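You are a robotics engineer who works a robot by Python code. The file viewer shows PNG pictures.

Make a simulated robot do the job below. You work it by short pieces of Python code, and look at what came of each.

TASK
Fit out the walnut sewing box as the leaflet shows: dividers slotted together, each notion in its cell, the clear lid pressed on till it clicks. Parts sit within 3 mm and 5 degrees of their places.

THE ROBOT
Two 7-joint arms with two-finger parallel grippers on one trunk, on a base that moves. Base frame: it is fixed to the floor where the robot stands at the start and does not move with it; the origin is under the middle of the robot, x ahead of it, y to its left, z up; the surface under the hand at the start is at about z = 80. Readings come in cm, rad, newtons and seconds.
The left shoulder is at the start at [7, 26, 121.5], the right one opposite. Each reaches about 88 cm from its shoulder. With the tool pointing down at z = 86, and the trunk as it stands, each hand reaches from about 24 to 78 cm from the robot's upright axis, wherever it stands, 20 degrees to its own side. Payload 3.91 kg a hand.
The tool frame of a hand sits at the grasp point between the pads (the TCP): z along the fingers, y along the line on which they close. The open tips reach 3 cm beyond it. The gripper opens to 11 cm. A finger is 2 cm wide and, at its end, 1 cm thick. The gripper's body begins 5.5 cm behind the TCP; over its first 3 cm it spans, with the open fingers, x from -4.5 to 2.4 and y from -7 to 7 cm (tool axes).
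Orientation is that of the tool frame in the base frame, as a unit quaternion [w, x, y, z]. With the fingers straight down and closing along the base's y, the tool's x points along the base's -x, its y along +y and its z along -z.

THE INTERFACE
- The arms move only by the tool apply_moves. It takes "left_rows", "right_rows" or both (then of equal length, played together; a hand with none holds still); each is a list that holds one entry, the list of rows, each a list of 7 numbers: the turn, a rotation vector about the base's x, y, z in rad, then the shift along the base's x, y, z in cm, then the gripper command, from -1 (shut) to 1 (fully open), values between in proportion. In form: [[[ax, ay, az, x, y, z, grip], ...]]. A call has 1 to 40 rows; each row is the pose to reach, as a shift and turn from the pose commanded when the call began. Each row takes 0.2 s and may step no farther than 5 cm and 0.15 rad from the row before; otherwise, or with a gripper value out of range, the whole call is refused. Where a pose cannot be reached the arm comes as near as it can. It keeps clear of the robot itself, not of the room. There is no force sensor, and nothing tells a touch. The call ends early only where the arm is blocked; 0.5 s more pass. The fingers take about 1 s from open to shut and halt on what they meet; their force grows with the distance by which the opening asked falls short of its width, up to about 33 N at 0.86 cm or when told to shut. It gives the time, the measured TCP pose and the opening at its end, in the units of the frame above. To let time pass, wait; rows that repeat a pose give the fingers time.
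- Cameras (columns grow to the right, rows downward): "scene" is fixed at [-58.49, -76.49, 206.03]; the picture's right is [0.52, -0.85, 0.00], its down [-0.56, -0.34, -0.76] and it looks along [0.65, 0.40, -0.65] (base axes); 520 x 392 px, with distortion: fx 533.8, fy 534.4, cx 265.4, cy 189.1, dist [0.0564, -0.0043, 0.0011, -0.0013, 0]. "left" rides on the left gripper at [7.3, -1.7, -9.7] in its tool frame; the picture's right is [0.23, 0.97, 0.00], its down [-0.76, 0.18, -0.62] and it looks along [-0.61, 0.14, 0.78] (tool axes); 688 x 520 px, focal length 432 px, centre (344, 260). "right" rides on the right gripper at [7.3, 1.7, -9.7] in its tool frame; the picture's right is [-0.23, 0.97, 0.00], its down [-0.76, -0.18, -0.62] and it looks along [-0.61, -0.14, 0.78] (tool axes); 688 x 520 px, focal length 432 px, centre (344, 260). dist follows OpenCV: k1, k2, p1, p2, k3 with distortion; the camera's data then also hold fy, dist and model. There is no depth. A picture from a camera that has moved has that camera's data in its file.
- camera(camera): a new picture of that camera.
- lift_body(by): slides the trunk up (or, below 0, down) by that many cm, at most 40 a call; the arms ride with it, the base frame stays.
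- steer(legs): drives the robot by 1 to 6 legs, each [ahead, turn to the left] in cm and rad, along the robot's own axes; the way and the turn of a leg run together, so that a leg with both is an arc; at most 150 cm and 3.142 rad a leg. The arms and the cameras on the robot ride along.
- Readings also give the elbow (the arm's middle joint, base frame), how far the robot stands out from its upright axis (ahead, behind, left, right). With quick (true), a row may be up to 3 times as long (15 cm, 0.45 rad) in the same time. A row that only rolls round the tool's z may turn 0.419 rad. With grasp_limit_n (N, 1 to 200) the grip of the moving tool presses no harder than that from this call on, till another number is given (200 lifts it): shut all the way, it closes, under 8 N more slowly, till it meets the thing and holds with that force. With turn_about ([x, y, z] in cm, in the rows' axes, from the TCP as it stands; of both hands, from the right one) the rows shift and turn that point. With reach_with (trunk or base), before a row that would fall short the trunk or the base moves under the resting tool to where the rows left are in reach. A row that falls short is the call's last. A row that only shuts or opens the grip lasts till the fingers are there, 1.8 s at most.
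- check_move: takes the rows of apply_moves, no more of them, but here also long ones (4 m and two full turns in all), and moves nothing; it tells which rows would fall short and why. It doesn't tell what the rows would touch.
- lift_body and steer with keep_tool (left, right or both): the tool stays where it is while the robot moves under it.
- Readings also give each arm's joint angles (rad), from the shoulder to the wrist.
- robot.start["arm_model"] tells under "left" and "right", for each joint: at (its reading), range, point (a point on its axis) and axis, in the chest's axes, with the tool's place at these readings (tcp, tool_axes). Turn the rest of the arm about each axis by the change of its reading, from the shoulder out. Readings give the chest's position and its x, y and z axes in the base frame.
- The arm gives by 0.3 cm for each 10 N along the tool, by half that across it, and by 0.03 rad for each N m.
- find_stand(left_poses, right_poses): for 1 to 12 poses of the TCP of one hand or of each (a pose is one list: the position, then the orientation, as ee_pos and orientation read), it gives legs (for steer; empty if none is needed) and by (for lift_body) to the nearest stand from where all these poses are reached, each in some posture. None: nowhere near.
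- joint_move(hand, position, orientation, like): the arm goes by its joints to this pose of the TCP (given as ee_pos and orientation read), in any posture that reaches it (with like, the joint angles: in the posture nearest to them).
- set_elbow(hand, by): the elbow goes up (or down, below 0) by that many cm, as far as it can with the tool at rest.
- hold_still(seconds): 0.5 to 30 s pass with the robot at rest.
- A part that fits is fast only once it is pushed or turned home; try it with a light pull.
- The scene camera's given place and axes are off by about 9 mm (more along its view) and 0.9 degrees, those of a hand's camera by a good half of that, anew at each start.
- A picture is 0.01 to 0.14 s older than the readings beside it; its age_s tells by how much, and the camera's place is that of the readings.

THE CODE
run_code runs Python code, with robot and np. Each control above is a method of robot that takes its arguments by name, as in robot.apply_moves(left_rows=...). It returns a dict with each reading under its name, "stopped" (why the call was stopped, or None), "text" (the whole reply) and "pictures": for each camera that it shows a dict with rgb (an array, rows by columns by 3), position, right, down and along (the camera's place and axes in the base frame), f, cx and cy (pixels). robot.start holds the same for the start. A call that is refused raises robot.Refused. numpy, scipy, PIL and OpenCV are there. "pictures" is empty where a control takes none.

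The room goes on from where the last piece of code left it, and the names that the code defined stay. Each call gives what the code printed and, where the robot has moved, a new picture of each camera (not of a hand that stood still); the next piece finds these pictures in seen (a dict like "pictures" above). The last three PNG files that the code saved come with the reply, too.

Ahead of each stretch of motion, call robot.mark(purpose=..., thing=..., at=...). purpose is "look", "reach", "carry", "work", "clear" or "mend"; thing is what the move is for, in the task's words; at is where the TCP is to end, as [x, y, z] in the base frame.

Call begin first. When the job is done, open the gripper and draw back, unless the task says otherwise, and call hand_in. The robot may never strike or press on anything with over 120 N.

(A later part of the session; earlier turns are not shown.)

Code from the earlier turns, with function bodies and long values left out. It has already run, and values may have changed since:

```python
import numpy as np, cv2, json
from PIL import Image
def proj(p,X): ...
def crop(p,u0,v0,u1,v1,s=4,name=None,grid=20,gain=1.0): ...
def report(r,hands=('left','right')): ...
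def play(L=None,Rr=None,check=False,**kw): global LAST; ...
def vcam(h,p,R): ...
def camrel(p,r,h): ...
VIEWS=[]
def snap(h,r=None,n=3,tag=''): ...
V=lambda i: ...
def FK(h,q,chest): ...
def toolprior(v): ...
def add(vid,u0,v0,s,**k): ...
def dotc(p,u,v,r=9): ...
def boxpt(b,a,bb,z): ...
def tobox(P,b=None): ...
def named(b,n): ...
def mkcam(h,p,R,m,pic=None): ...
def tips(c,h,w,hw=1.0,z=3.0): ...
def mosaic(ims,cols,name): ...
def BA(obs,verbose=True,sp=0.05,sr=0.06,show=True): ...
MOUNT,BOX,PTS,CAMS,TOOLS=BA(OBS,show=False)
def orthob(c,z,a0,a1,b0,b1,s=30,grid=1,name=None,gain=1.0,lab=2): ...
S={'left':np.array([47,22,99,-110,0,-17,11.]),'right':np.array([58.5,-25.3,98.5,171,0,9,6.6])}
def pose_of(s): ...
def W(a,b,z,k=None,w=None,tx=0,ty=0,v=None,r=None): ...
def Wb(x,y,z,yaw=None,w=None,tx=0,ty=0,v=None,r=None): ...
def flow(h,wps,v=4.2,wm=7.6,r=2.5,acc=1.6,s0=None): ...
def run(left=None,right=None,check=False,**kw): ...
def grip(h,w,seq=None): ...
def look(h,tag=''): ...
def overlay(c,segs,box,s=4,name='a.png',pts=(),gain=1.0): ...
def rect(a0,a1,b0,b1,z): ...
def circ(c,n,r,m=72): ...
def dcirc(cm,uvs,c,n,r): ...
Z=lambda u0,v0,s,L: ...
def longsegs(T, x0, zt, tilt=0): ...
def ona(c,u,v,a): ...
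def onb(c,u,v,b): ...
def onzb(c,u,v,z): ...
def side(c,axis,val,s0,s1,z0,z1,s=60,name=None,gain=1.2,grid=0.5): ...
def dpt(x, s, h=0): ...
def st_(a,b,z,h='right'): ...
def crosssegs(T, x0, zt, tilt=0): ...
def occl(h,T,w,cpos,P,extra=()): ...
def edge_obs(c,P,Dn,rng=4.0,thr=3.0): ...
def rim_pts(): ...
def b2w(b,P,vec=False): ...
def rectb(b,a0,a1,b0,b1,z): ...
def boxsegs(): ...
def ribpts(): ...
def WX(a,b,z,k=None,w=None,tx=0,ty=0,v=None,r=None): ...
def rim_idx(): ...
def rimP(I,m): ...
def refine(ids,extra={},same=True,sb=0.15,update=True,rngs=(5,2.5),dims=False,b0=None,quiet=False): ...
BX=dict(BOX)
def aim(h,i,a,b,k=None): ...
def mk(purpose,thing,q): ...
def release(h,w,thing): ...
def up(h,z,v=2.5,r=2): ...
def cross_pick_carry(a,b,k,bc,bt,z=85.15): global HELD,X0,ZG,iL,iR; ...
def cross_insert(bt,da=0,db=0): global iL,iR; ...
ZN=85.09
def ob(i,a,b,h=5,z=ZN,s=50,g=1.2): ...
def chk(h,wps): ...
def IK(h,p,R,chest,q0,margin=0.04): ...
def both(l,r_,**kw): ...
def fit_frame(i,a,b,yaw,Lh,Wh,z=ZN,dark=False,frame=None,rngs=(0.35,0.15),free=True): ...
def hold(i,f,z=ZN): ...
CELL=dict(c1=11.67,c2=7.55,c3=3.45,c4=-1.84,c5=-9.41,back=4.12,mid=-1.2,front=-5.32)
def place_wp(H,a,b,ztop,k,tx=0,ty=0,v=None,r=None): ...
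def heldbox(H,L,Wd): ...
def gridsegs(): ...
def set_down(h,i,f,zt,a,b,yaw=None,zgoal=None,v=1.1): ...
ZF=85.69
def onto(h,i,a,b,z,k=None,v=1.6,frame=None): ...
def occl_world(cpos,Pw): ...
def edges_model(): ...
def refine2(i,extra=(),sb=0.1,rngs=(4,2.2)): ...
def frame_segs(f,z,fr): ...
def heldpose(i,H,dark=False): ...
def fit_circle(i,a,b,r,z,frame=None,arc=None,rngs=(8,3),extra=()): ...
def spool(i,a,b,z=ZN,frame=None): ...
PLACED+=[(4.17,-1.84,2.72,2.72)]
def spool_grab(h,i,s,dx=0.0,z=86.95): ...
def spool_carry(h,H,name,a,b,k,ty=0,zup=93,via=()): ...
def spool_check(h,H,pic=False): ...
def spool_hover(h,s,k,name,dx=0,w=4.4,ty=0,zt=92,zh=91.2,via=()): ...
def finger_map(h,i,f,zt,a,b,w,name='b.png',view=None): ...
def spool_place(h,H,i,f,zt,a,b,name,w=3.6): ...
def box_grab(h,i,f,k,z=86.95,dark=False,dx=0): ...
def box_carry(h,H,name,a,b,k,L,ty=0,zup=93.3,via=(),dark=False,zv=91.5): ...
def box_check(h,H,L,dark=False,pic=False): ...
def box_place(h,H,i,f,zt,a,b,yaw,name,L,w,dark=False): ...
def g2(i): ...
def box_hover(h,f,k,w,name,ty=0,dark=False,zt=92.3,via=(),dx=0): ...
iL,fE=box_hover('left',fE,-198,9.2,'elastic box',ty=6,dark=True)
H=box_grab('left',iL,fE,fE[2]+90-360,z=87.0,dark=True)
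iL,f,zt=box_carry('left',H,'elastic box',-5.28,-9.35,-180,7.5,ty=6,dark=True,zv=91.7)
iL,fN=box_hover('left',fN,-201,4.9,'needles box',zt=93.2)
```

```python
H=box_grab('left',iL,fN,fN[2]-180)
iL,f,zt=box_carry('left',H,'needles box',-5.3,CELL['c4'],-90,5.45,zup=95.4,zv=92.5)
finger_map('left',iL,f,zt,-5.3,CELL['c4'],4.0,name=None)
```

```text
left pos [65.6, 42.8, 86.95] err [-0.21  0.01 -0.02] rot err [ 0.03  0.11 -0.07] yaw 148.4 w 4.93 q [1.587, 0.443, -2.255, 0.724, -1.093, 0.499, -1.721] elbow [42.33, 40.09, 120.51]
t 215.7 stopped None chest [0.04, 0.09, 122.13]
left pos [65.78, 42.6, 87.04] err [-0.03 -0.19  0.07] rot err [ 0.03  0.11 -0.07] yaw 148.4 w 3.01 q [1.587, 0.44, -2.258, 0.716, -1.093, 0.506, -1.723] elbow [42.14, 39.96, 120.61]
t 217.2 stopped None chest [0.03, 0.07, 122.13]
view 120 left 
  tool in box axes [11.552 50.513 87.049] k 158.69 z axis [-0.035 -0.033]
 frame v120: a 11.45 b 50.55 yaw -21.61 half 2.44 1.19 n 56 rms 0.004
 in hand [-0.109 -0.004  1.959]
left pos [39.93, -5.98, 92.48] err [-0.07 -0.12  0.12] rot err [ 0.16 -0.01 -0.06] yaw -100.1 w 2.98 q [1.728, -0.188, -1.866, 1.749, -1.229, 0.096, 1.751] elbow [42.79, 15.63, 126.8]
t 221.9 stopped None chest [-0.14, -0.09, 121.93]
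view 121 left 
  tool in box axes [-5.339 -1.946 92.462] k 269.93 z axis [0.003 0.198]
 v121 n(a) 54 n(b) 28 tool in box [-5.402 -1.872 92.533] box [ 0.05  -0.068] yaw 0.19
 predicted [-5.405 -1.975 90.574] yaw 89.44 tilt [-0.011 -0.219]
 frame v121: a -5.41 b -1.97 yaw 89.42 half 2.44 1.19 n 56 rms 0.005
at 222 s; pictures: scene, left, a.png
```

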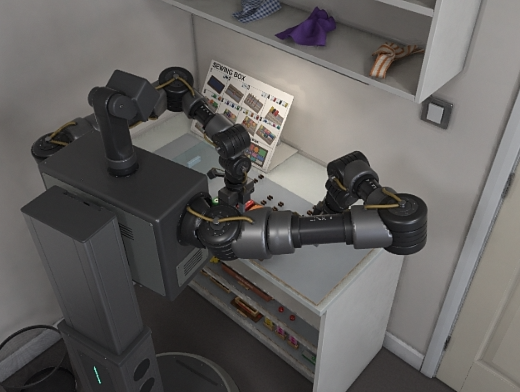

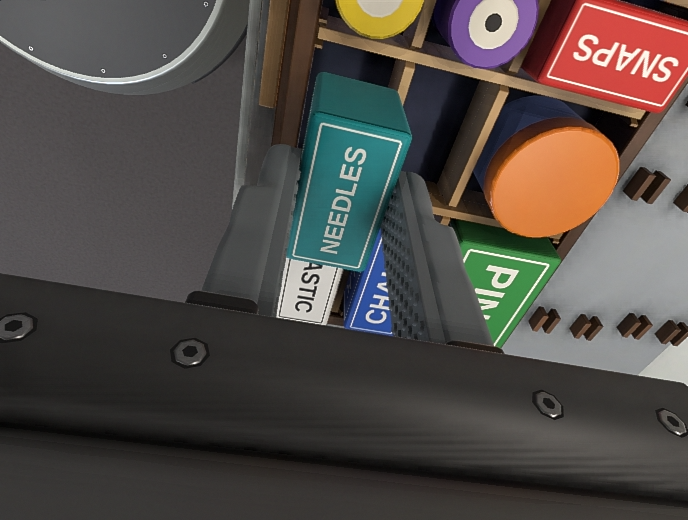

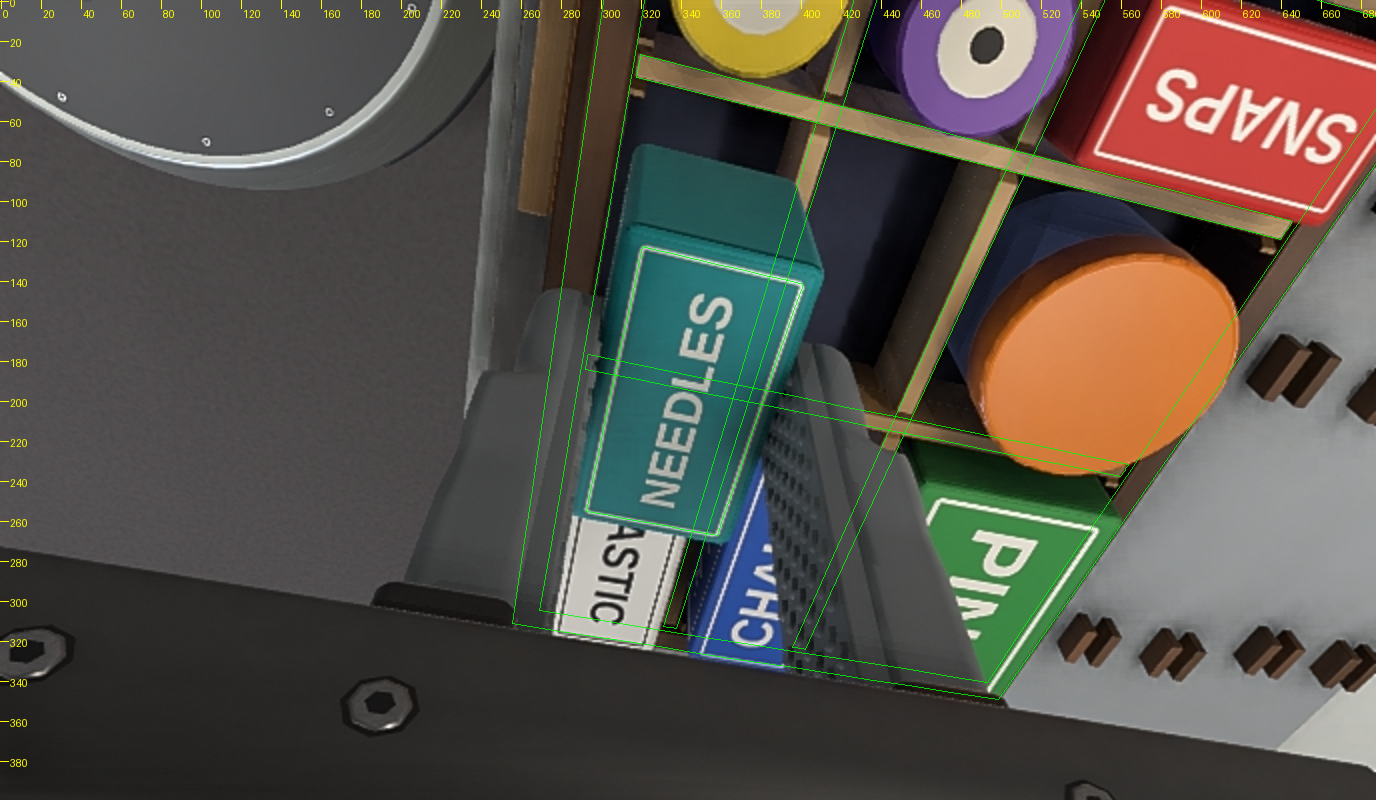

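```python
import inspect
print(S)
r=box_place('left',H,iL,f,zt,-5.29,CELL['c4'],90,'needles box',5.45,4.0)
print(r)
print(S)
```

```text
{'left': array([  40.001,   -5.864,   92.359, -100.081,    0.   ,    0.   ,    0.   ]), 'right': array([ 39.049, -35.319,  99.   ,  92.831,   0.   , -15.   ,   3.6  ])}
 shift [0.136 0.108] turn 0.58 dz -4.98
every row is in reach
left pos [40.0, -5.78, 87.69] err [-0.14 -0.02  0.32] rot err [ 0.24 -0.1  -0.32] yaw -99.8 w 2.98 q [1.628, -0.201, -1.937, 1.689, -1.192, 0.012, 1.712] elbow [43.59, 15.67, 123.1]
t 223.4 stopped None chest [0.02, 0.0, 122.06]
view 122 left 
  tool in box axes [-5.253 -1.769 87.693] k -89.61 z axis [0.081 0.18 ]
 v122 n(a) 44 n(b) 4 tool in box [-5.276 -1.731 87.691] box [ 0.024 -0.03 ] yaw 0.23
 predicted [-5.276 -1.834 85.732] yaw 89.85 tilt [-0.071 -0.19 ]
 frame v122: a -5.28 b -1.84 yaw 89.88 half 2.45 1.19 n 56 rms 0.005
seated [-5.276 -1.837 89.882  2.446  1.189] 85.73211407710505 z err 0.32
left pos [40.11, -5.88, 87.4] err [-0.03 -0.12  0.03] rot err [ 0.32 -0.03 -0.32] yaw -99.8 w 3.96 q [1.625, -0.204, -1.941, 1.686, -1.19, 0.01, 1.71] elbow [43.61, 15.49, 122.87]
t 224.1 stopped None chest [-0.02, -0.09, 121.79]
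True
{'left': array([ 40.138,  -5.756,  87.375, -99.499,   0.   ,   0.   ,   4.   ]), 'right': array([ 39.049, -35.319,  99.   ,  92.831,   0.   , -15.   ,   3.6  ])}
at 224 s; pictures: scene, left
```

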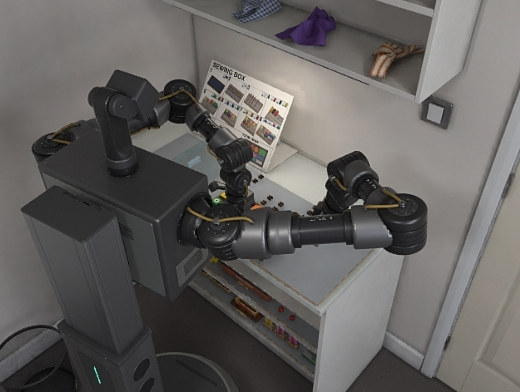

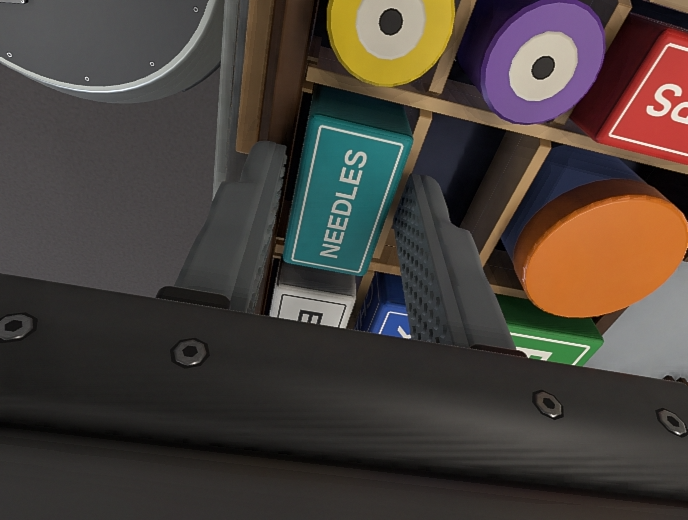

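```python
# which views see the hooks box?
P=boxpt(BOX,-6.3,46.95,ZN);ids=[]
for i,c in CAMS.items():
    uv=proj(c,P[None])[0]
    if 20<uv[0]<668 and 20<uv[1]<330: ids.append(i);print(i,uv.round(),np.linalg.norm(c['position']-P).round(1))
```

```text
68 [268. 291.] 23.2
at 224 s; pictures: none, as the robot has not moved
```

```python
ims=[]
for i,c in CAMS.items():
    uv=proj(c,P[None])[0]
    if 0<uv[0]<688 and 0<uv[1]<520: print(i,uv.round(),np.linalg.norm(c['position']-P).round(1));ims.append(ob(i,-6.3,46.95,5,s=40))
mosaic(ims[:6],3,'a.png')
fH=fit_frame(68,-6.3,46.95,47,2.44,1.2,dark=True,rngs=(0.35,0.15))
Image.fromarray(V(68)['rgb']).save('b.png')
Image.fromarray(V(119)['rgb']).save('c.png')
```

```text
3 [491. 469.] 80.1
6 [202. 514.] 79.2
60 [  9. 488.] 34.0
68 [268. 291.] 23.2
70 [244. 365.] 20.2
72 [242. 367.] 20.3
91 [ 87. 502.] 49.4
95 [111. 486.] 45.7
99 [ 65. 515.] 52.8
103 [100. 506.] 49.4
110 [359. 447.] 90.8
119 [433. 395.] 29.7
120 [449. 461.] 27.8
 frame v68: a -6.34 b 46.97 yaw 47.27 half 2.44 1.20 n 27 rms 0.005
at 224 s; pictures: a.png, b.png, c.png
```

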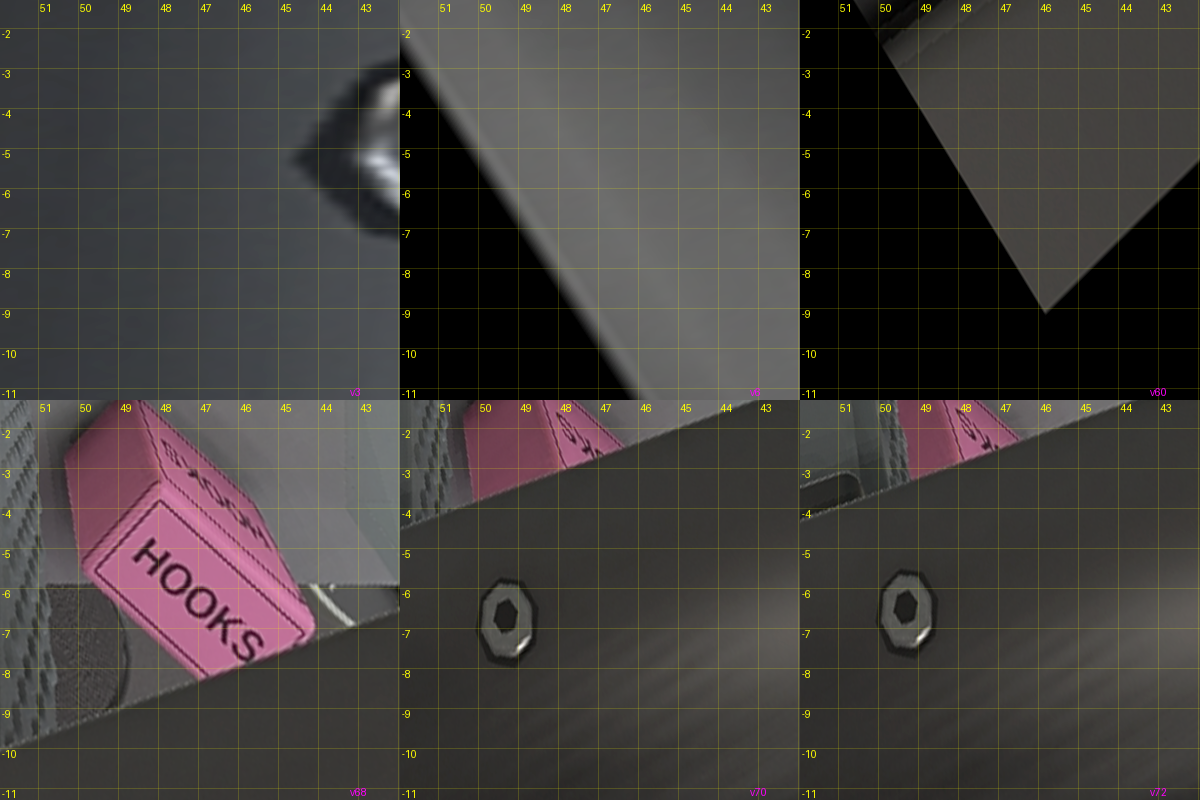

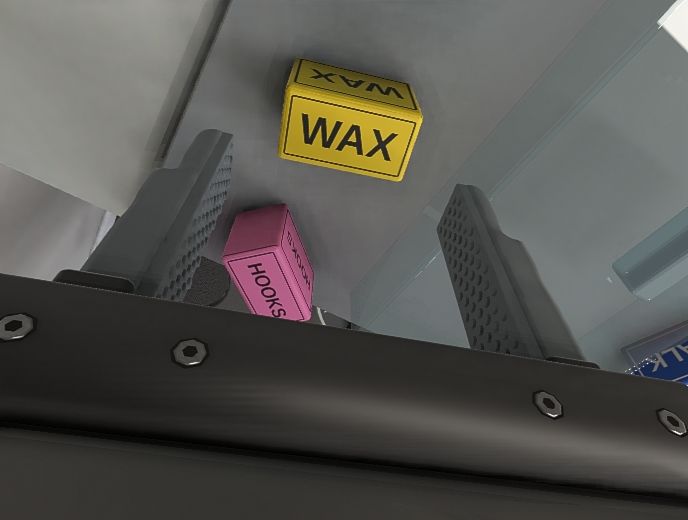

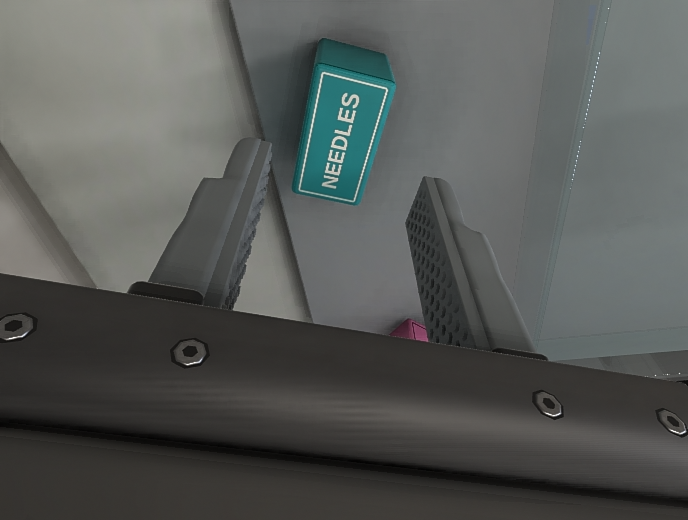

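```python
chk('left',[W(-5.3,-1.8,92.5,-90,4),W(-6.3,20,92.5,-110,5),W(-6.34,46.97,92.3,-132.7,5.4),W(-6.34,46.97,87.4,-132.7,5.4)])
iL,f=box_hover('left',fH,-132.7,5.4,'hooks box',dark=True,zt=92.5)
```

```text
left [47.6, 42.4, 87.4] every row is in reach
left pos [47.54, 42.34, 91.43] err [-0.02 -0.03  0.13] rot err [0.18 0.18 0.07] yaw -142.8 w 5.39 q [1.868, 0.955, -2.199, 1.843, -1.159, 0.063, -0.073] elbow [30.55, 55.62, 127.33]
t 227.8 stopped None chest [0.0, 0.02, 122.04]
view 123 left 
  tool in box axes [-6.346 46.951 91.41 ] k 227.38 z axis [-0.105  0.109]
 frame v123: a -6.31 b 46.91 yaw 47.40 half 2.45 1.20 n 56 rms 0.002
at 228 s; pictures: scene, left, a.png
```

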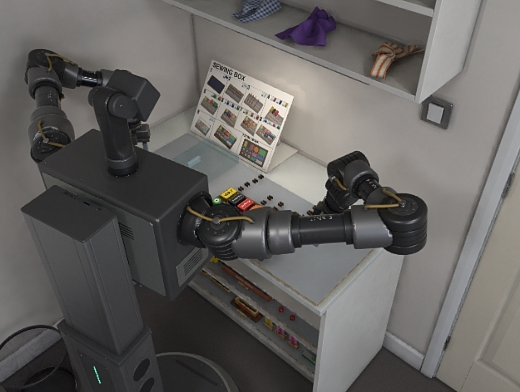

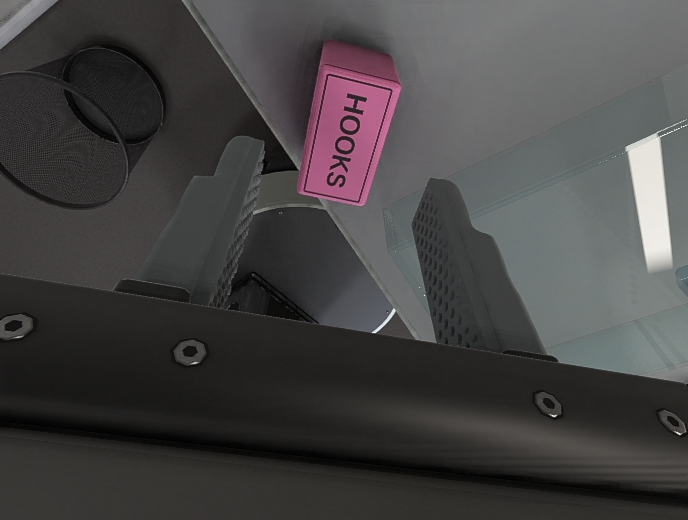

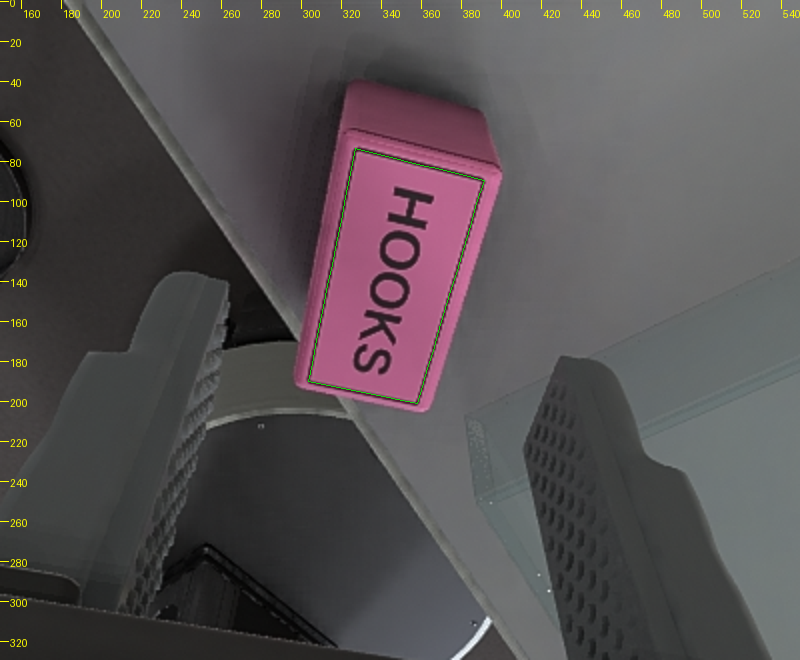

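```python
H=box_grab('left',iL,f,f[2]-180,z=87.45,dark=True)
overlay(CAMS[len(VIEWS)-1],frame_segs(H['f'],ZN,BOX),(150,0,550,330),2,'a.png')
```

```text
left pos [47.61, 42.24, 87.36] err [ 0.02 -0.09 -0.03] rot err [0.22 0.07 0.19] yaw -142.7 w 5.39 q [1.731, 0.948, -2.155, 1.789, -1.112, -0.003, -0.108] elbow [30.94, 55.38, 124.34]
t 229.0 stopped None chest [0.0, -0.07, 122.33]
left pos [47.58, 42.28, 87.32] err [-0.01 -0.05 -0.07] rot err [0.18 0.18 0.19] yaw -142.7 w 2.97 q [1.731, 0.949, -2.154, 1.789, -1.112, -0.003, -0.11] elbow [31.02, 55.46, 124.44]
t 231.3 stopped None chest [0.0, -0.07, 122.33]
view 124 left 
  tool in box axes [-6.316 46.892 87.361] k 227.41 z axis [-0.175  0.13 ]
 frame v124: a -6.30 b 46.94 yaw 47.38 half 2.44 1.19 n 51 rms 0.006
 in hand [ 0.049 -0.017  2.271]
at 231 s; pictures: scene, left, a.png
```

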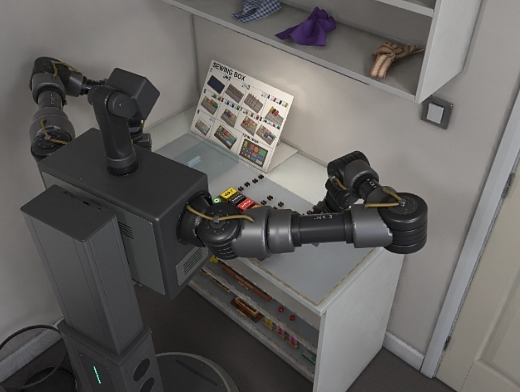

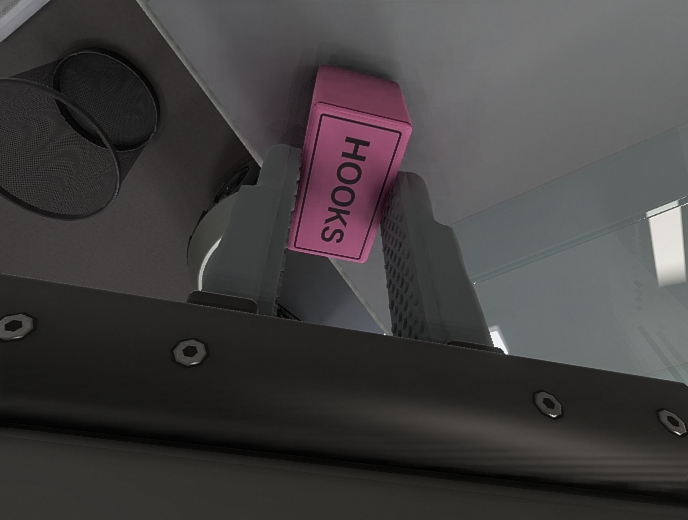

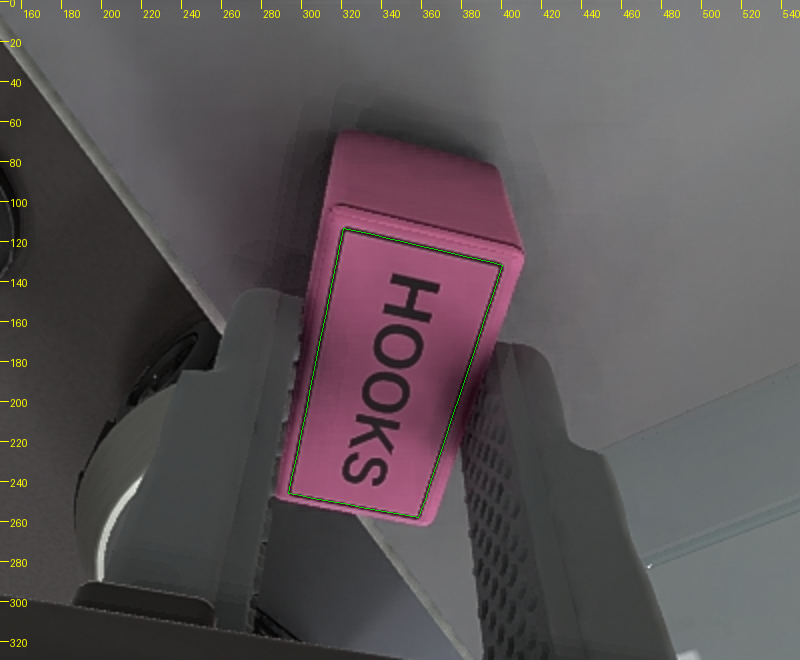

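```python
iL,f,zt=box_carry('left',H,'hooks box',-1.17,CELL['c4'],-90,5.45,zup=94.6,dark=True,zv=91.8)
finger_map('left',iL,f,zt,-1.17,CELL['c4'],3.4)
```

```text
left pos [44.0, -6.7, 92.67] err [-0.06 -0.02 -0.  ] rot err [0.18 0.15 0.12] yaw -99.8 w 2.98 q [1.721, -0.197, -1.885, 1.576, -1.227, 0.148, 1.599] elbow [43.09, 15.87, 126.78]
t 235.2 stopped None chest [-0.02, 0.08, 122.2]
view 125 left 
  tool in box axes [-1.177 -1.936 92.692] k -89.85 z axis [-0.165  0.094]
 v125 n(a) 71 n(b) 28 tool in box [-1.194 -1.883 92.647] box [ 0.013 -0.043] yaw 0.23
 predicted [-1.217 -1.83  90.376] yaw 89.89 tilt [-0.069 -0.106]
 frame v125: a -1.22 b -1.83 yaw 89.84 half 2.44 1.19 n 55 rms 0.005
  finger gap to 4.2 -1.8 -0.17
  finger gap to -5.3 -1.8 -0.15
at 235 s; pictures: scene, left, a.png, b.png
```

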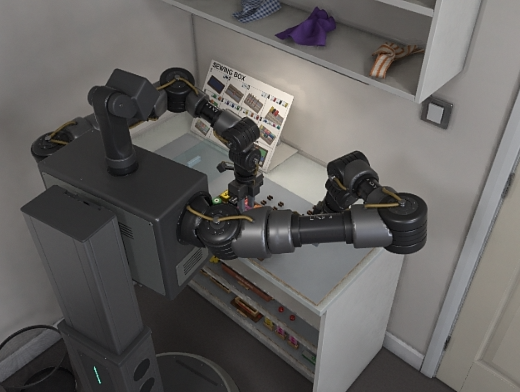

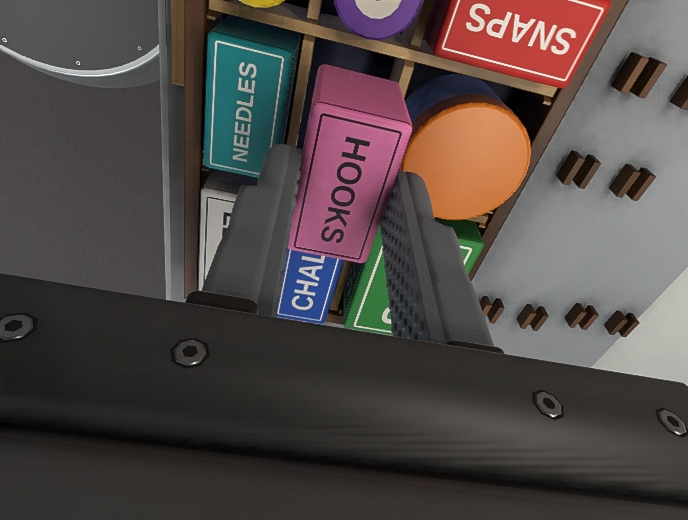

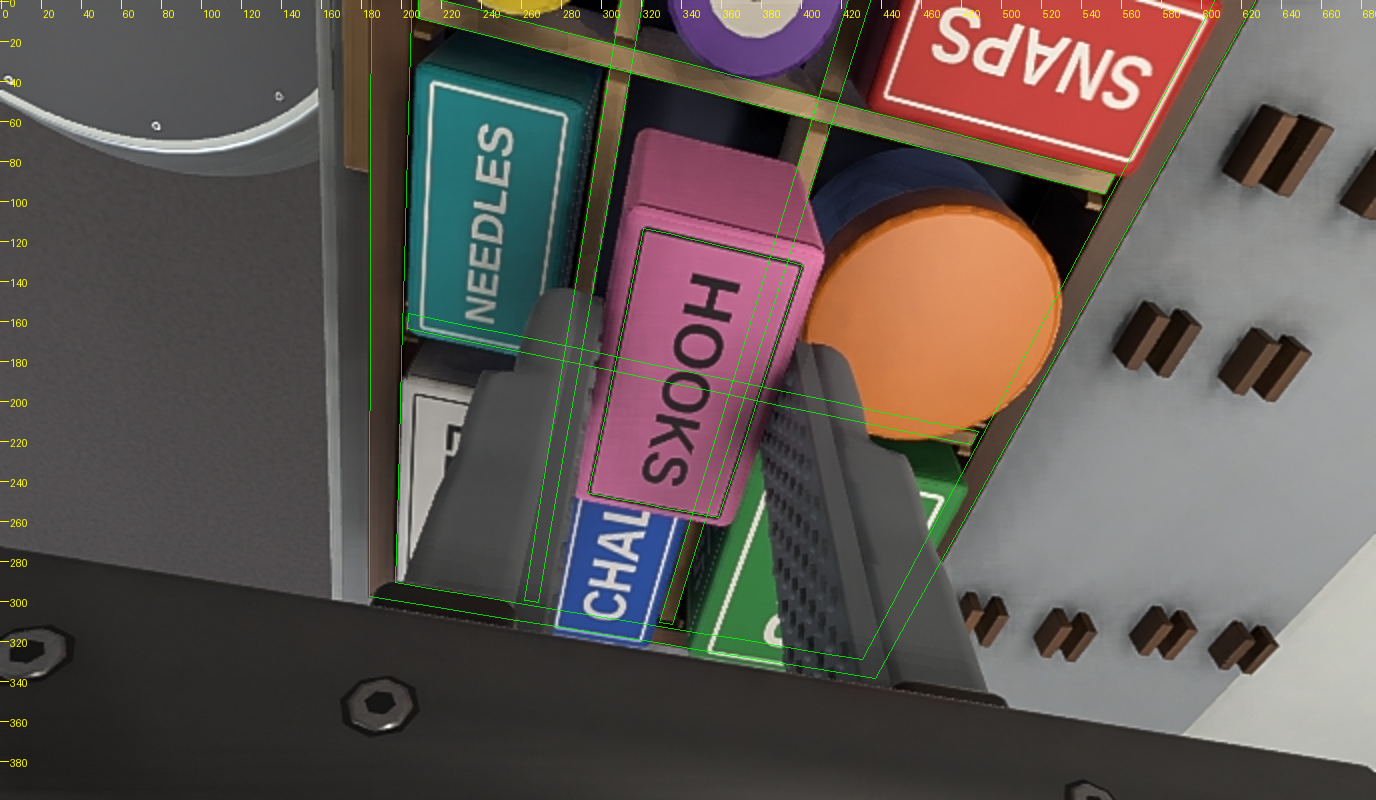

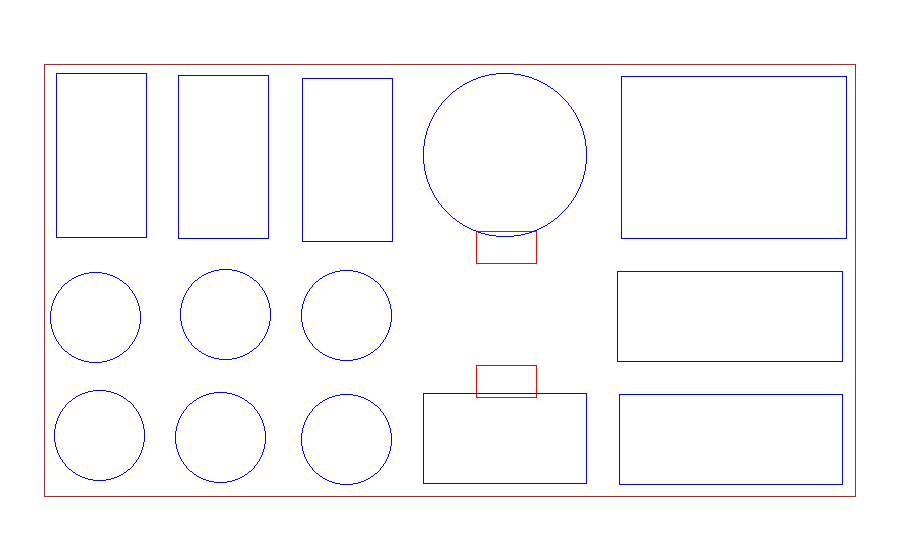

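```python
q=set_down('left',iL,f,zt,-1.17,CELL['c4'],90,zgoal=86.65)
run(left=q);iL,f,zt=box_check('left',H,5.45,True,False)
fn=fit_frame(iL,-5.28,-1.84,90,2.446,1.19,z=ZF,frame=BX,rngs=(0.2,0.1),free=False)
print(fit_circle(iL,4.17,-1.84,2.72,ZF,frame=BX,rngs=(5,3)))
iR=look('right')
crop(V(iL),160,0,600,330,3,'a.png',gain=1.3)
Image.fromarray(V(iR)['rgb']).save('b.png')
```

```text
shift [ 0.048 -0.019] turn 0.16 dz -3.73
left pos [44.13, -6.69, 89.03] err [0.02 0.01 0.09] rot err [ 0.09  0.07 -0.2 ] yaw -100.0 w 2.98 q [1.653, -0.209, -1.932, 1.538, -1.197, 0.094, 1.573] elbow [43.29, 15.29, 124.3]
t 236.4 stopped None chest [-0.02, 0.03, 122.21]
view 126 left 
  tool in box axes [-1.095 -1.923 89.054] k -89.92 z axis [-0.121  0.105]
 v126 n(a) 46 n(b) 28 tool in box [-1.167 -1.904 89.113] box [ 0.052 -0.022] yaw 0.19
 predicted [-1.188 -1.851 86.842] yaw 89.86 tilt [-0.119 -0.111]
 frame v126: a -1.19 b -1.84 yaw 89.80 half 2.44 1.19 n 55 rms 0.005
 frame v126: a -5.25 b -1.86 yaw 89.84 half 2.45 1.19 n 36 rms 0.005
 circle v126 a 4.12 b -1.96 r 2.73 n 31 rms 0.028
[ 4.115 -1.96   2.726]
view 127 right 
  tool in box axes [ -1.052 -30.913  98.976] k 103.38 z axis [-3.309 14.389]
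at 236 s; pictures: scene, left, a.png, b.png
```

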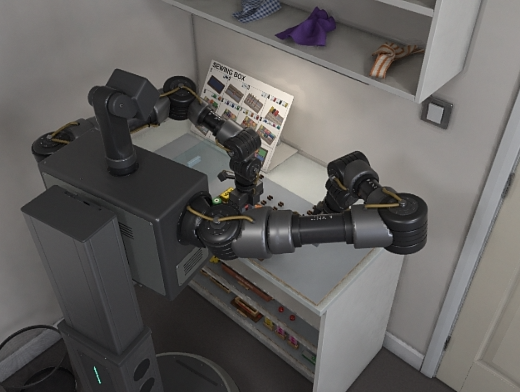

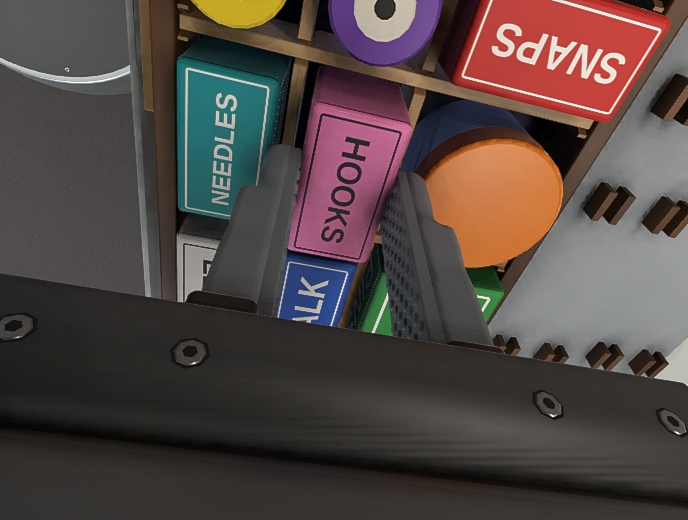

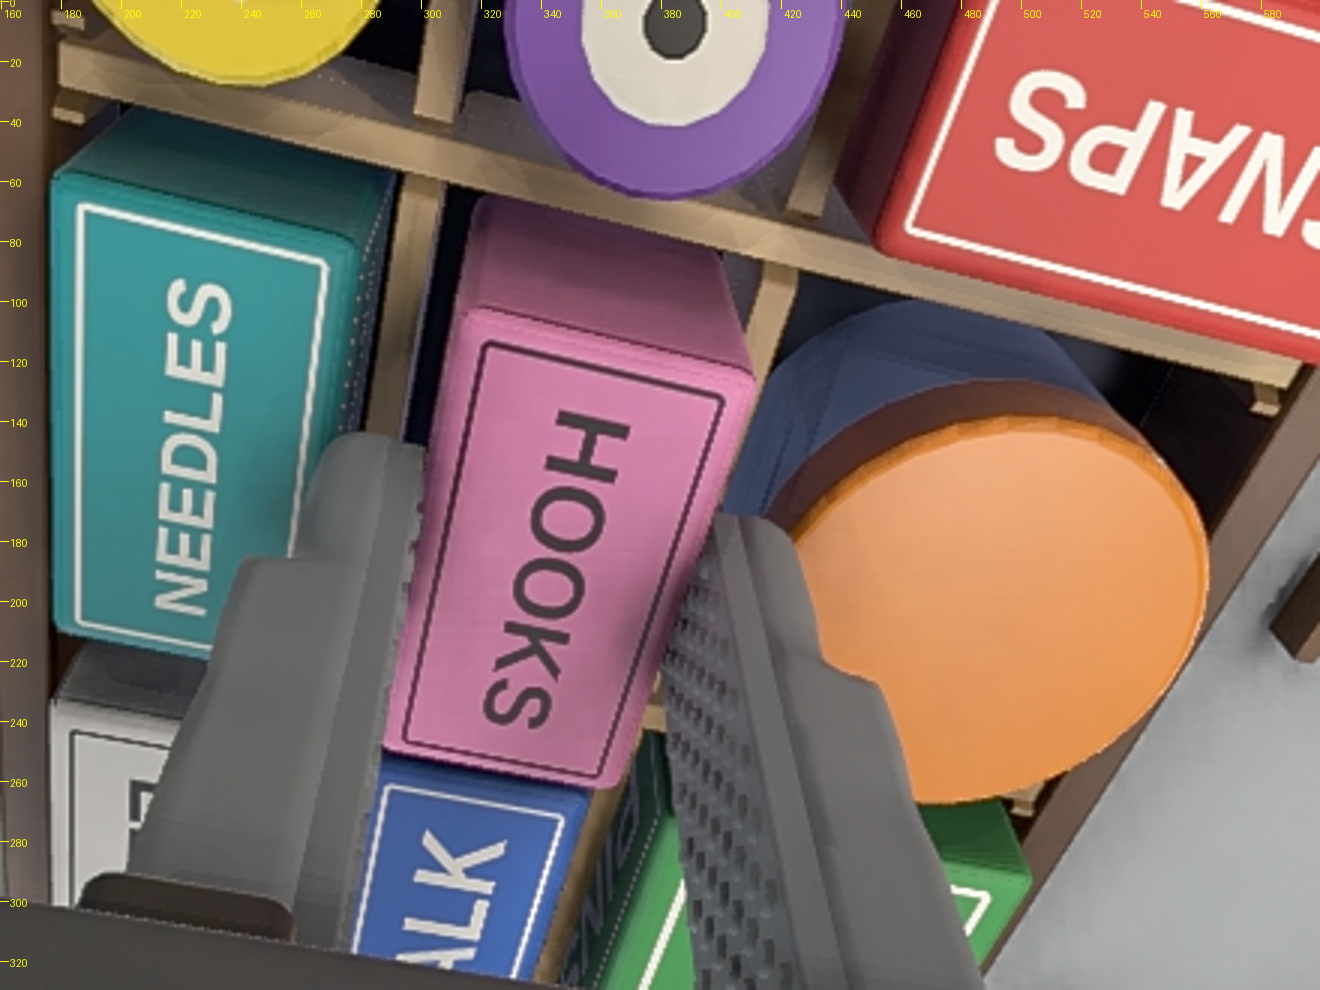

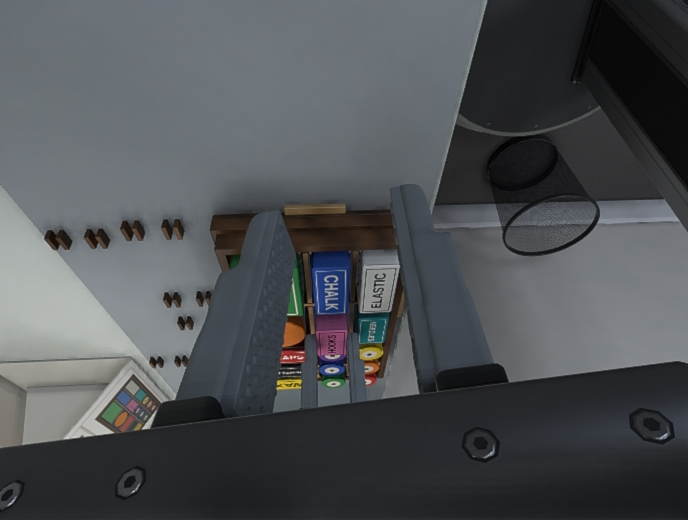

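```python
s=S['left'];d=boxpt(BX,-0.012,0,0)-boxpt(BX,0,0,0)
q=flow('left',[Wb(s[0]+d[0],s[1]+d[1],s[2]-1.15,v=0.4)])
run(left=q);iL,f,zt=box_check('left',H,5.45,True,False)
fn=fit_frame(iL,-5.28,-1.84,90,2.446,1.19,z=ZF,frame=BX,rngs=(0.2,0.1),free=False)
print(fit_circle(iL,4.17,-1.84,2.72,ZF,frame=BX,rngs=(5,3)))
crop(V(iL),160,0,600,330,3,'a.png',gain=1.3)
```

```text
left pos [44.06, -6.66, 87.93] err [-0.04  0.03  0.14] rot err [ 0.    0.   -0.04] yaw -99.8 w 2.98 q [1.651, -0.216, -1.963, 1.532, -1.166, 0.096, 1.578] elbow [43.04, 15.17, 123.51]
t 237.5 stopped None chest [0.07, -0.03, 121.78]
view 128 left 
  tool in box axes [-1.108 -1.918 87.904] k -89.80 z axis [-0.046  0.035]
 v128 n(a) 43 n(b) 16 tool in box [-1.227 -1.973 87.95 ] box [0.096 0.038] yaw 0.20
 predicted [-1.246 -1.923 85.679] yaw 89.96 tilt [-0.177 -0.027]
 frame v128: a -1.25 b -1.92 yaw 89.90 half 2.44 1.19 n 55 rms 0.005
 frame v128: a -5.32 b -1.86 yaw 89.69 half 2.45 1.19 n 37 rms 0.005
 circle v128 a 4.10 b -1.94 r 2.73 n 31 rms 0.007
[ 4.099 -1.943  2.725]
at 237 s; pictures: scene, left, a.png
```

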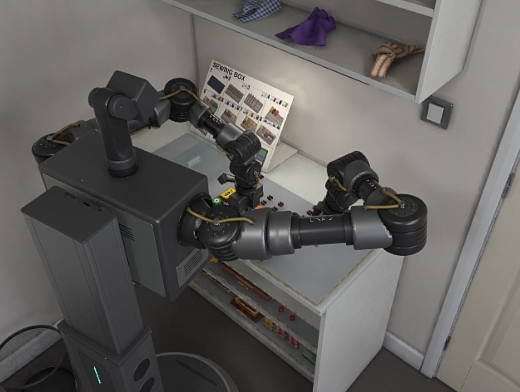

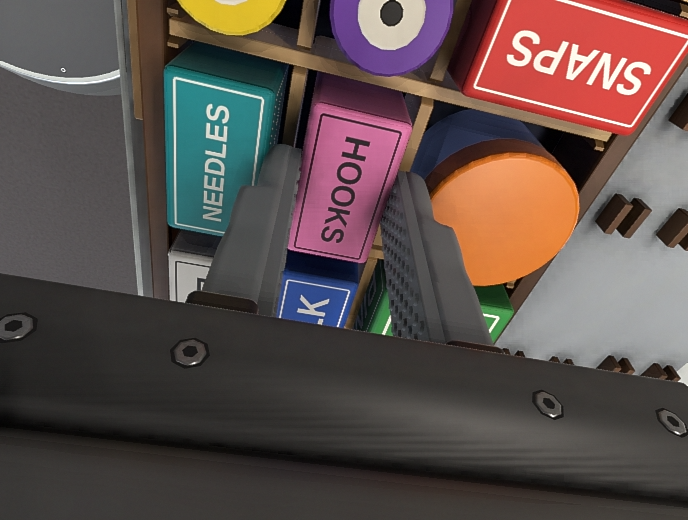

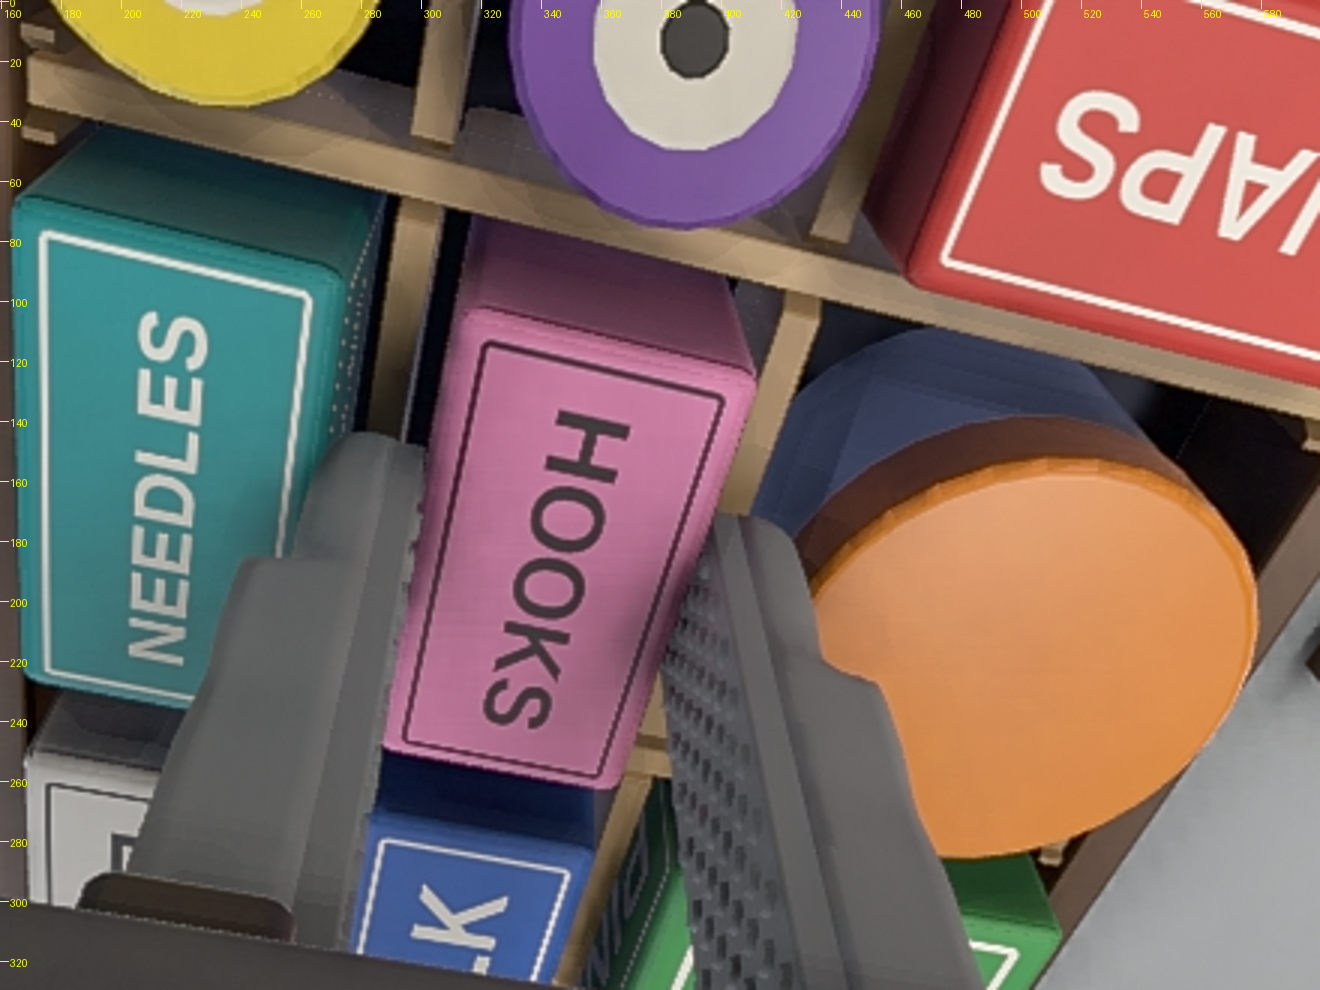

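```python
release('left',3.35,'hooks box');PLACED.append((f[0],f[1],1.5,2.725))
iL=look('left');refine2(iL,heldbox(H,5.45,3))
fit_frame(iL,-1.25,-1.92,90,2.44,1.19,z=ZF,frame=BX,dark=True,rngs=(0.14,0.08),free=False)
fit_frame(iL,-5.32,-1.84,90,2.446,1.19,z=ZF,frame=BX,rngs=(0.2,0.1),free=False)
print(fit_circle(iL,4.12,-1.9,2.72,ZF,frame=BX,rngs=(5,3)))
Pc=boxpt(BOX,8,32.85,86)
for i,c in CAMS.items():
    uv=proj(c,Pc[None])[0]
    if 0<uv[0]<688 and 0<uv[1]<350: print(i,VIEWS[i]['h'],uv.round(),np.linalg.norm(c['position']-Pc).round(1))
```

```text
left pos [44.08, -6.68, 87.9] err [-0.02  0.01  0.11] rot err [0.01 0.16 0.28] yaw -99.5 w 3.37 q [1.649, -0.218, -1.962, 1.529, -1.168, 0.096, 1.585] elbow [43.25, 15.15, 123.52]
t 238.2 stopped None chest [0.09, -0.02, 121.79]
view 129 left 
  tool in box axes [-1.097 -1.94  87.881] k -89.35 z axis [-0.173  0.062]
 v129 n(a) 48 n(b) 28 tool in box [-1.193 -1.985 87.929] box [0.091 0.046] yaw 0.20
 frame v129: a -1.27 b -1.92 yaw 90.19 half 2.44 1.19 n 56 rms 0.004
 frame v129: a -5.56 b -1.83 yaw 89.86 half 2.45 1.19 n 36 rms 0.006
 circle v129 a 4.34 b -1.94 r 2.73 n 30 rms 0.009
[ 4.342 -1.942  2.726]
5 left [425.  77.] 32.2
0 left [337.  57.] 35.6
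at 238 s; pictures: scene, left
```

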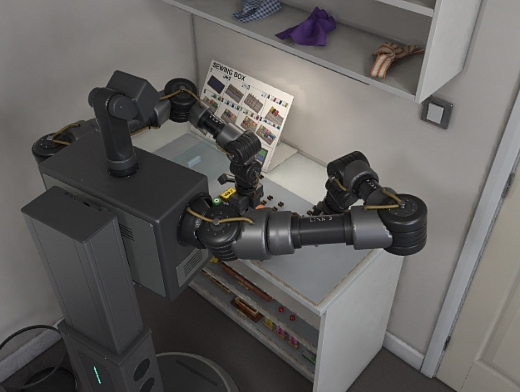

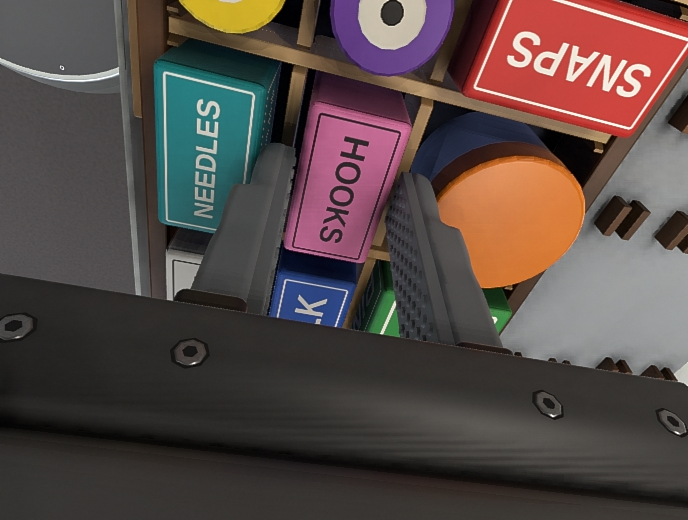

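```python
s=S['left'];q=flow('left',[Wb(s[0],s[1],s[2]+1.2,v=0.6,r=0.3),Wb(s[0],s[1],93.0,v=2.2)])
mk('clear','hooks box',q);run(left=q)
iL=look('left');refine2(iL)
fit_frame(iL,-1.25,-1.92,90,2.44,1.19,z=ZF,frame=BX,dark=True,rngs=(0.14,0.08),free=False)
fit_frame(iL,-5.4,-1.84,90,2.446,1.19,z=ZF,frame=BX,rngs=(0.25,0.1),free=False)
print(fit_circle(iL,4.2,-1.9,2.72,ZF,frame=BX,rngs=(5,3)))
overlay(CAMS[iL],gridsegs(),(120,0,620,340),2,'a.png')
```

```text
left pos [43.92, -6.78, 93.05] err [-0.18 -0.09  0.05] rot err [-0.07  0.09  0.12] yaw -99.7 w 3.37 q [1.74, -0.194, -1.878, 1.59, -1.229, 0.161, 1.618] elbow [43.27, 15.57, 127.0]
t 239.6 stopped None chest [0.09, -0.02, 121.79]
view 130 left 
  tool in box axes [-1.193 -1.996 93.067] k -89.45 z axis [-0.081  0.   ]
 v130 n(a) 89 n(b) 29 tool in box [-1.279 -1.92  93.122] box [ 0.083 -0.041] yaw 0.17
 frame v130: a -1.24 b -1.92 yaw 90.17 half 2.44 1.19 n 56 rms 0.004
 frame v130: a -5.53 b -1.83 yaw 89.91 half 2.45 1.19 n 47 rms 0.004
 circle v130 a 4.39 b -1.96 r 2.72 n 30 rms 0.020
[ 4.388 -1.963  2.723]
at 240 s; pictures: scene, left, a.png
```

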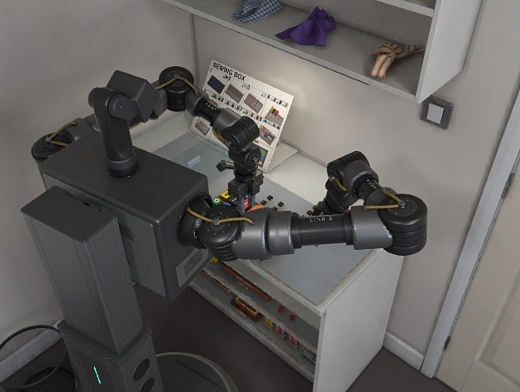

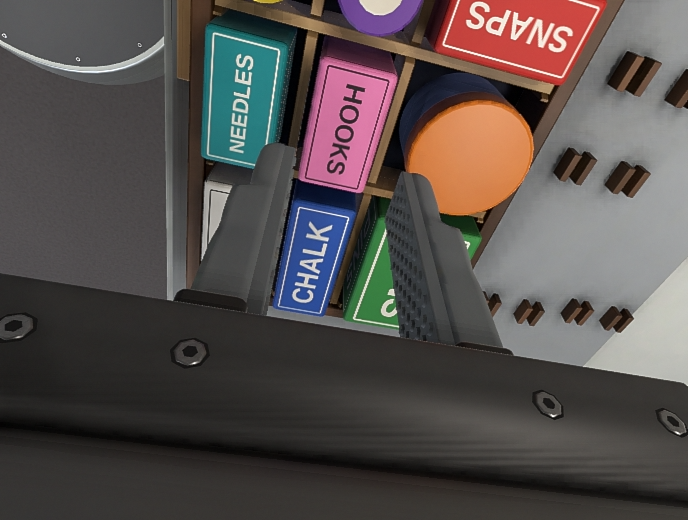

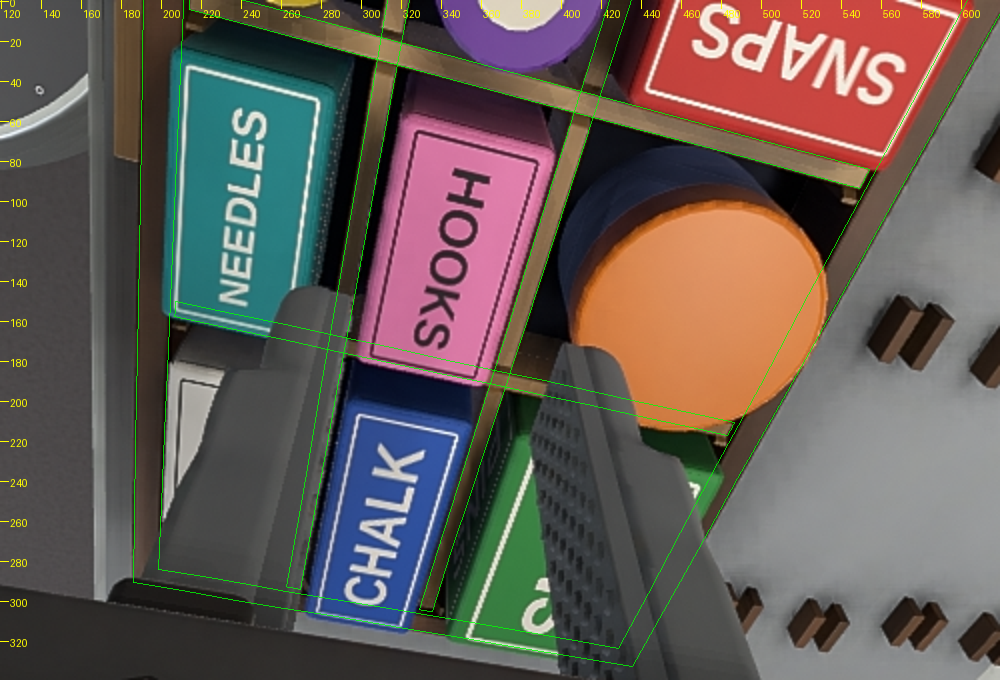

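```python
FT=1.08;wq=3.37;off=wq/2+FT
a0=-7.03-0.45-off
chk('left',[WX(a0,-1.84,91,-90),WX(a0,-1.84,87.7,-90),WX(a0+0.7,-1.84,87.7,-90),WX(10.4,-1.9,91,-90),WX(10.4,-1.9,87.7,-90)])
q=flow('left',[WX(a0-0.1,-1.84,91.5,-90,r=1.5),WX(a0,-1.84,87.7,-90,v=1.6)])
r=run(left=q,check=True)
if 'every row' in r['text']:
    mk('mend','needles box',q);run(left=q)
    iL=look('left');refine2(iL)
    fn=fit_frame(iL,-5.53,-1.84,90,2.446,1.19,z=ZF,frame=BX,rngs=(0.25,0.1),free=False)
    overlay(CAMS[iL],gridsegs()+frame_segs(fn,ZF,BX),(188,0,688,340),2,'a.png')
```

```text
left [55.5, -8.7, 87.7] every row is in reach
every row is in reach
left pos [35.08, -5.07, 87.74] err [-0.09 -0.    0.04] rot err [0.09 0.07 0.02] yaw -100.0 w 3.37 q [1.613, -0.211, -1.915, 1.864, -1.222, -0.058, 1.883] elbow [43.38, 15.17, 122.64]
t 241.2 stopped None chest [0.0, -0.05, 122.15]
view 131 left 
  tool in box axes [-10.231  -1.913  87.739] k -89.84 z axis [-0.092  0.066]
 v131 n(a) 34 n(b) 16 tool in box [-10.3    -1.817  87.739] box [ 0.068 -0.05 ] yaw 0.23
 frame v131: a -5.61 b -1.82 yaw 90.17 half 2.45 1.19 n 31 rms 0.005
at 241 s; pictures: scene, left, a.png
```

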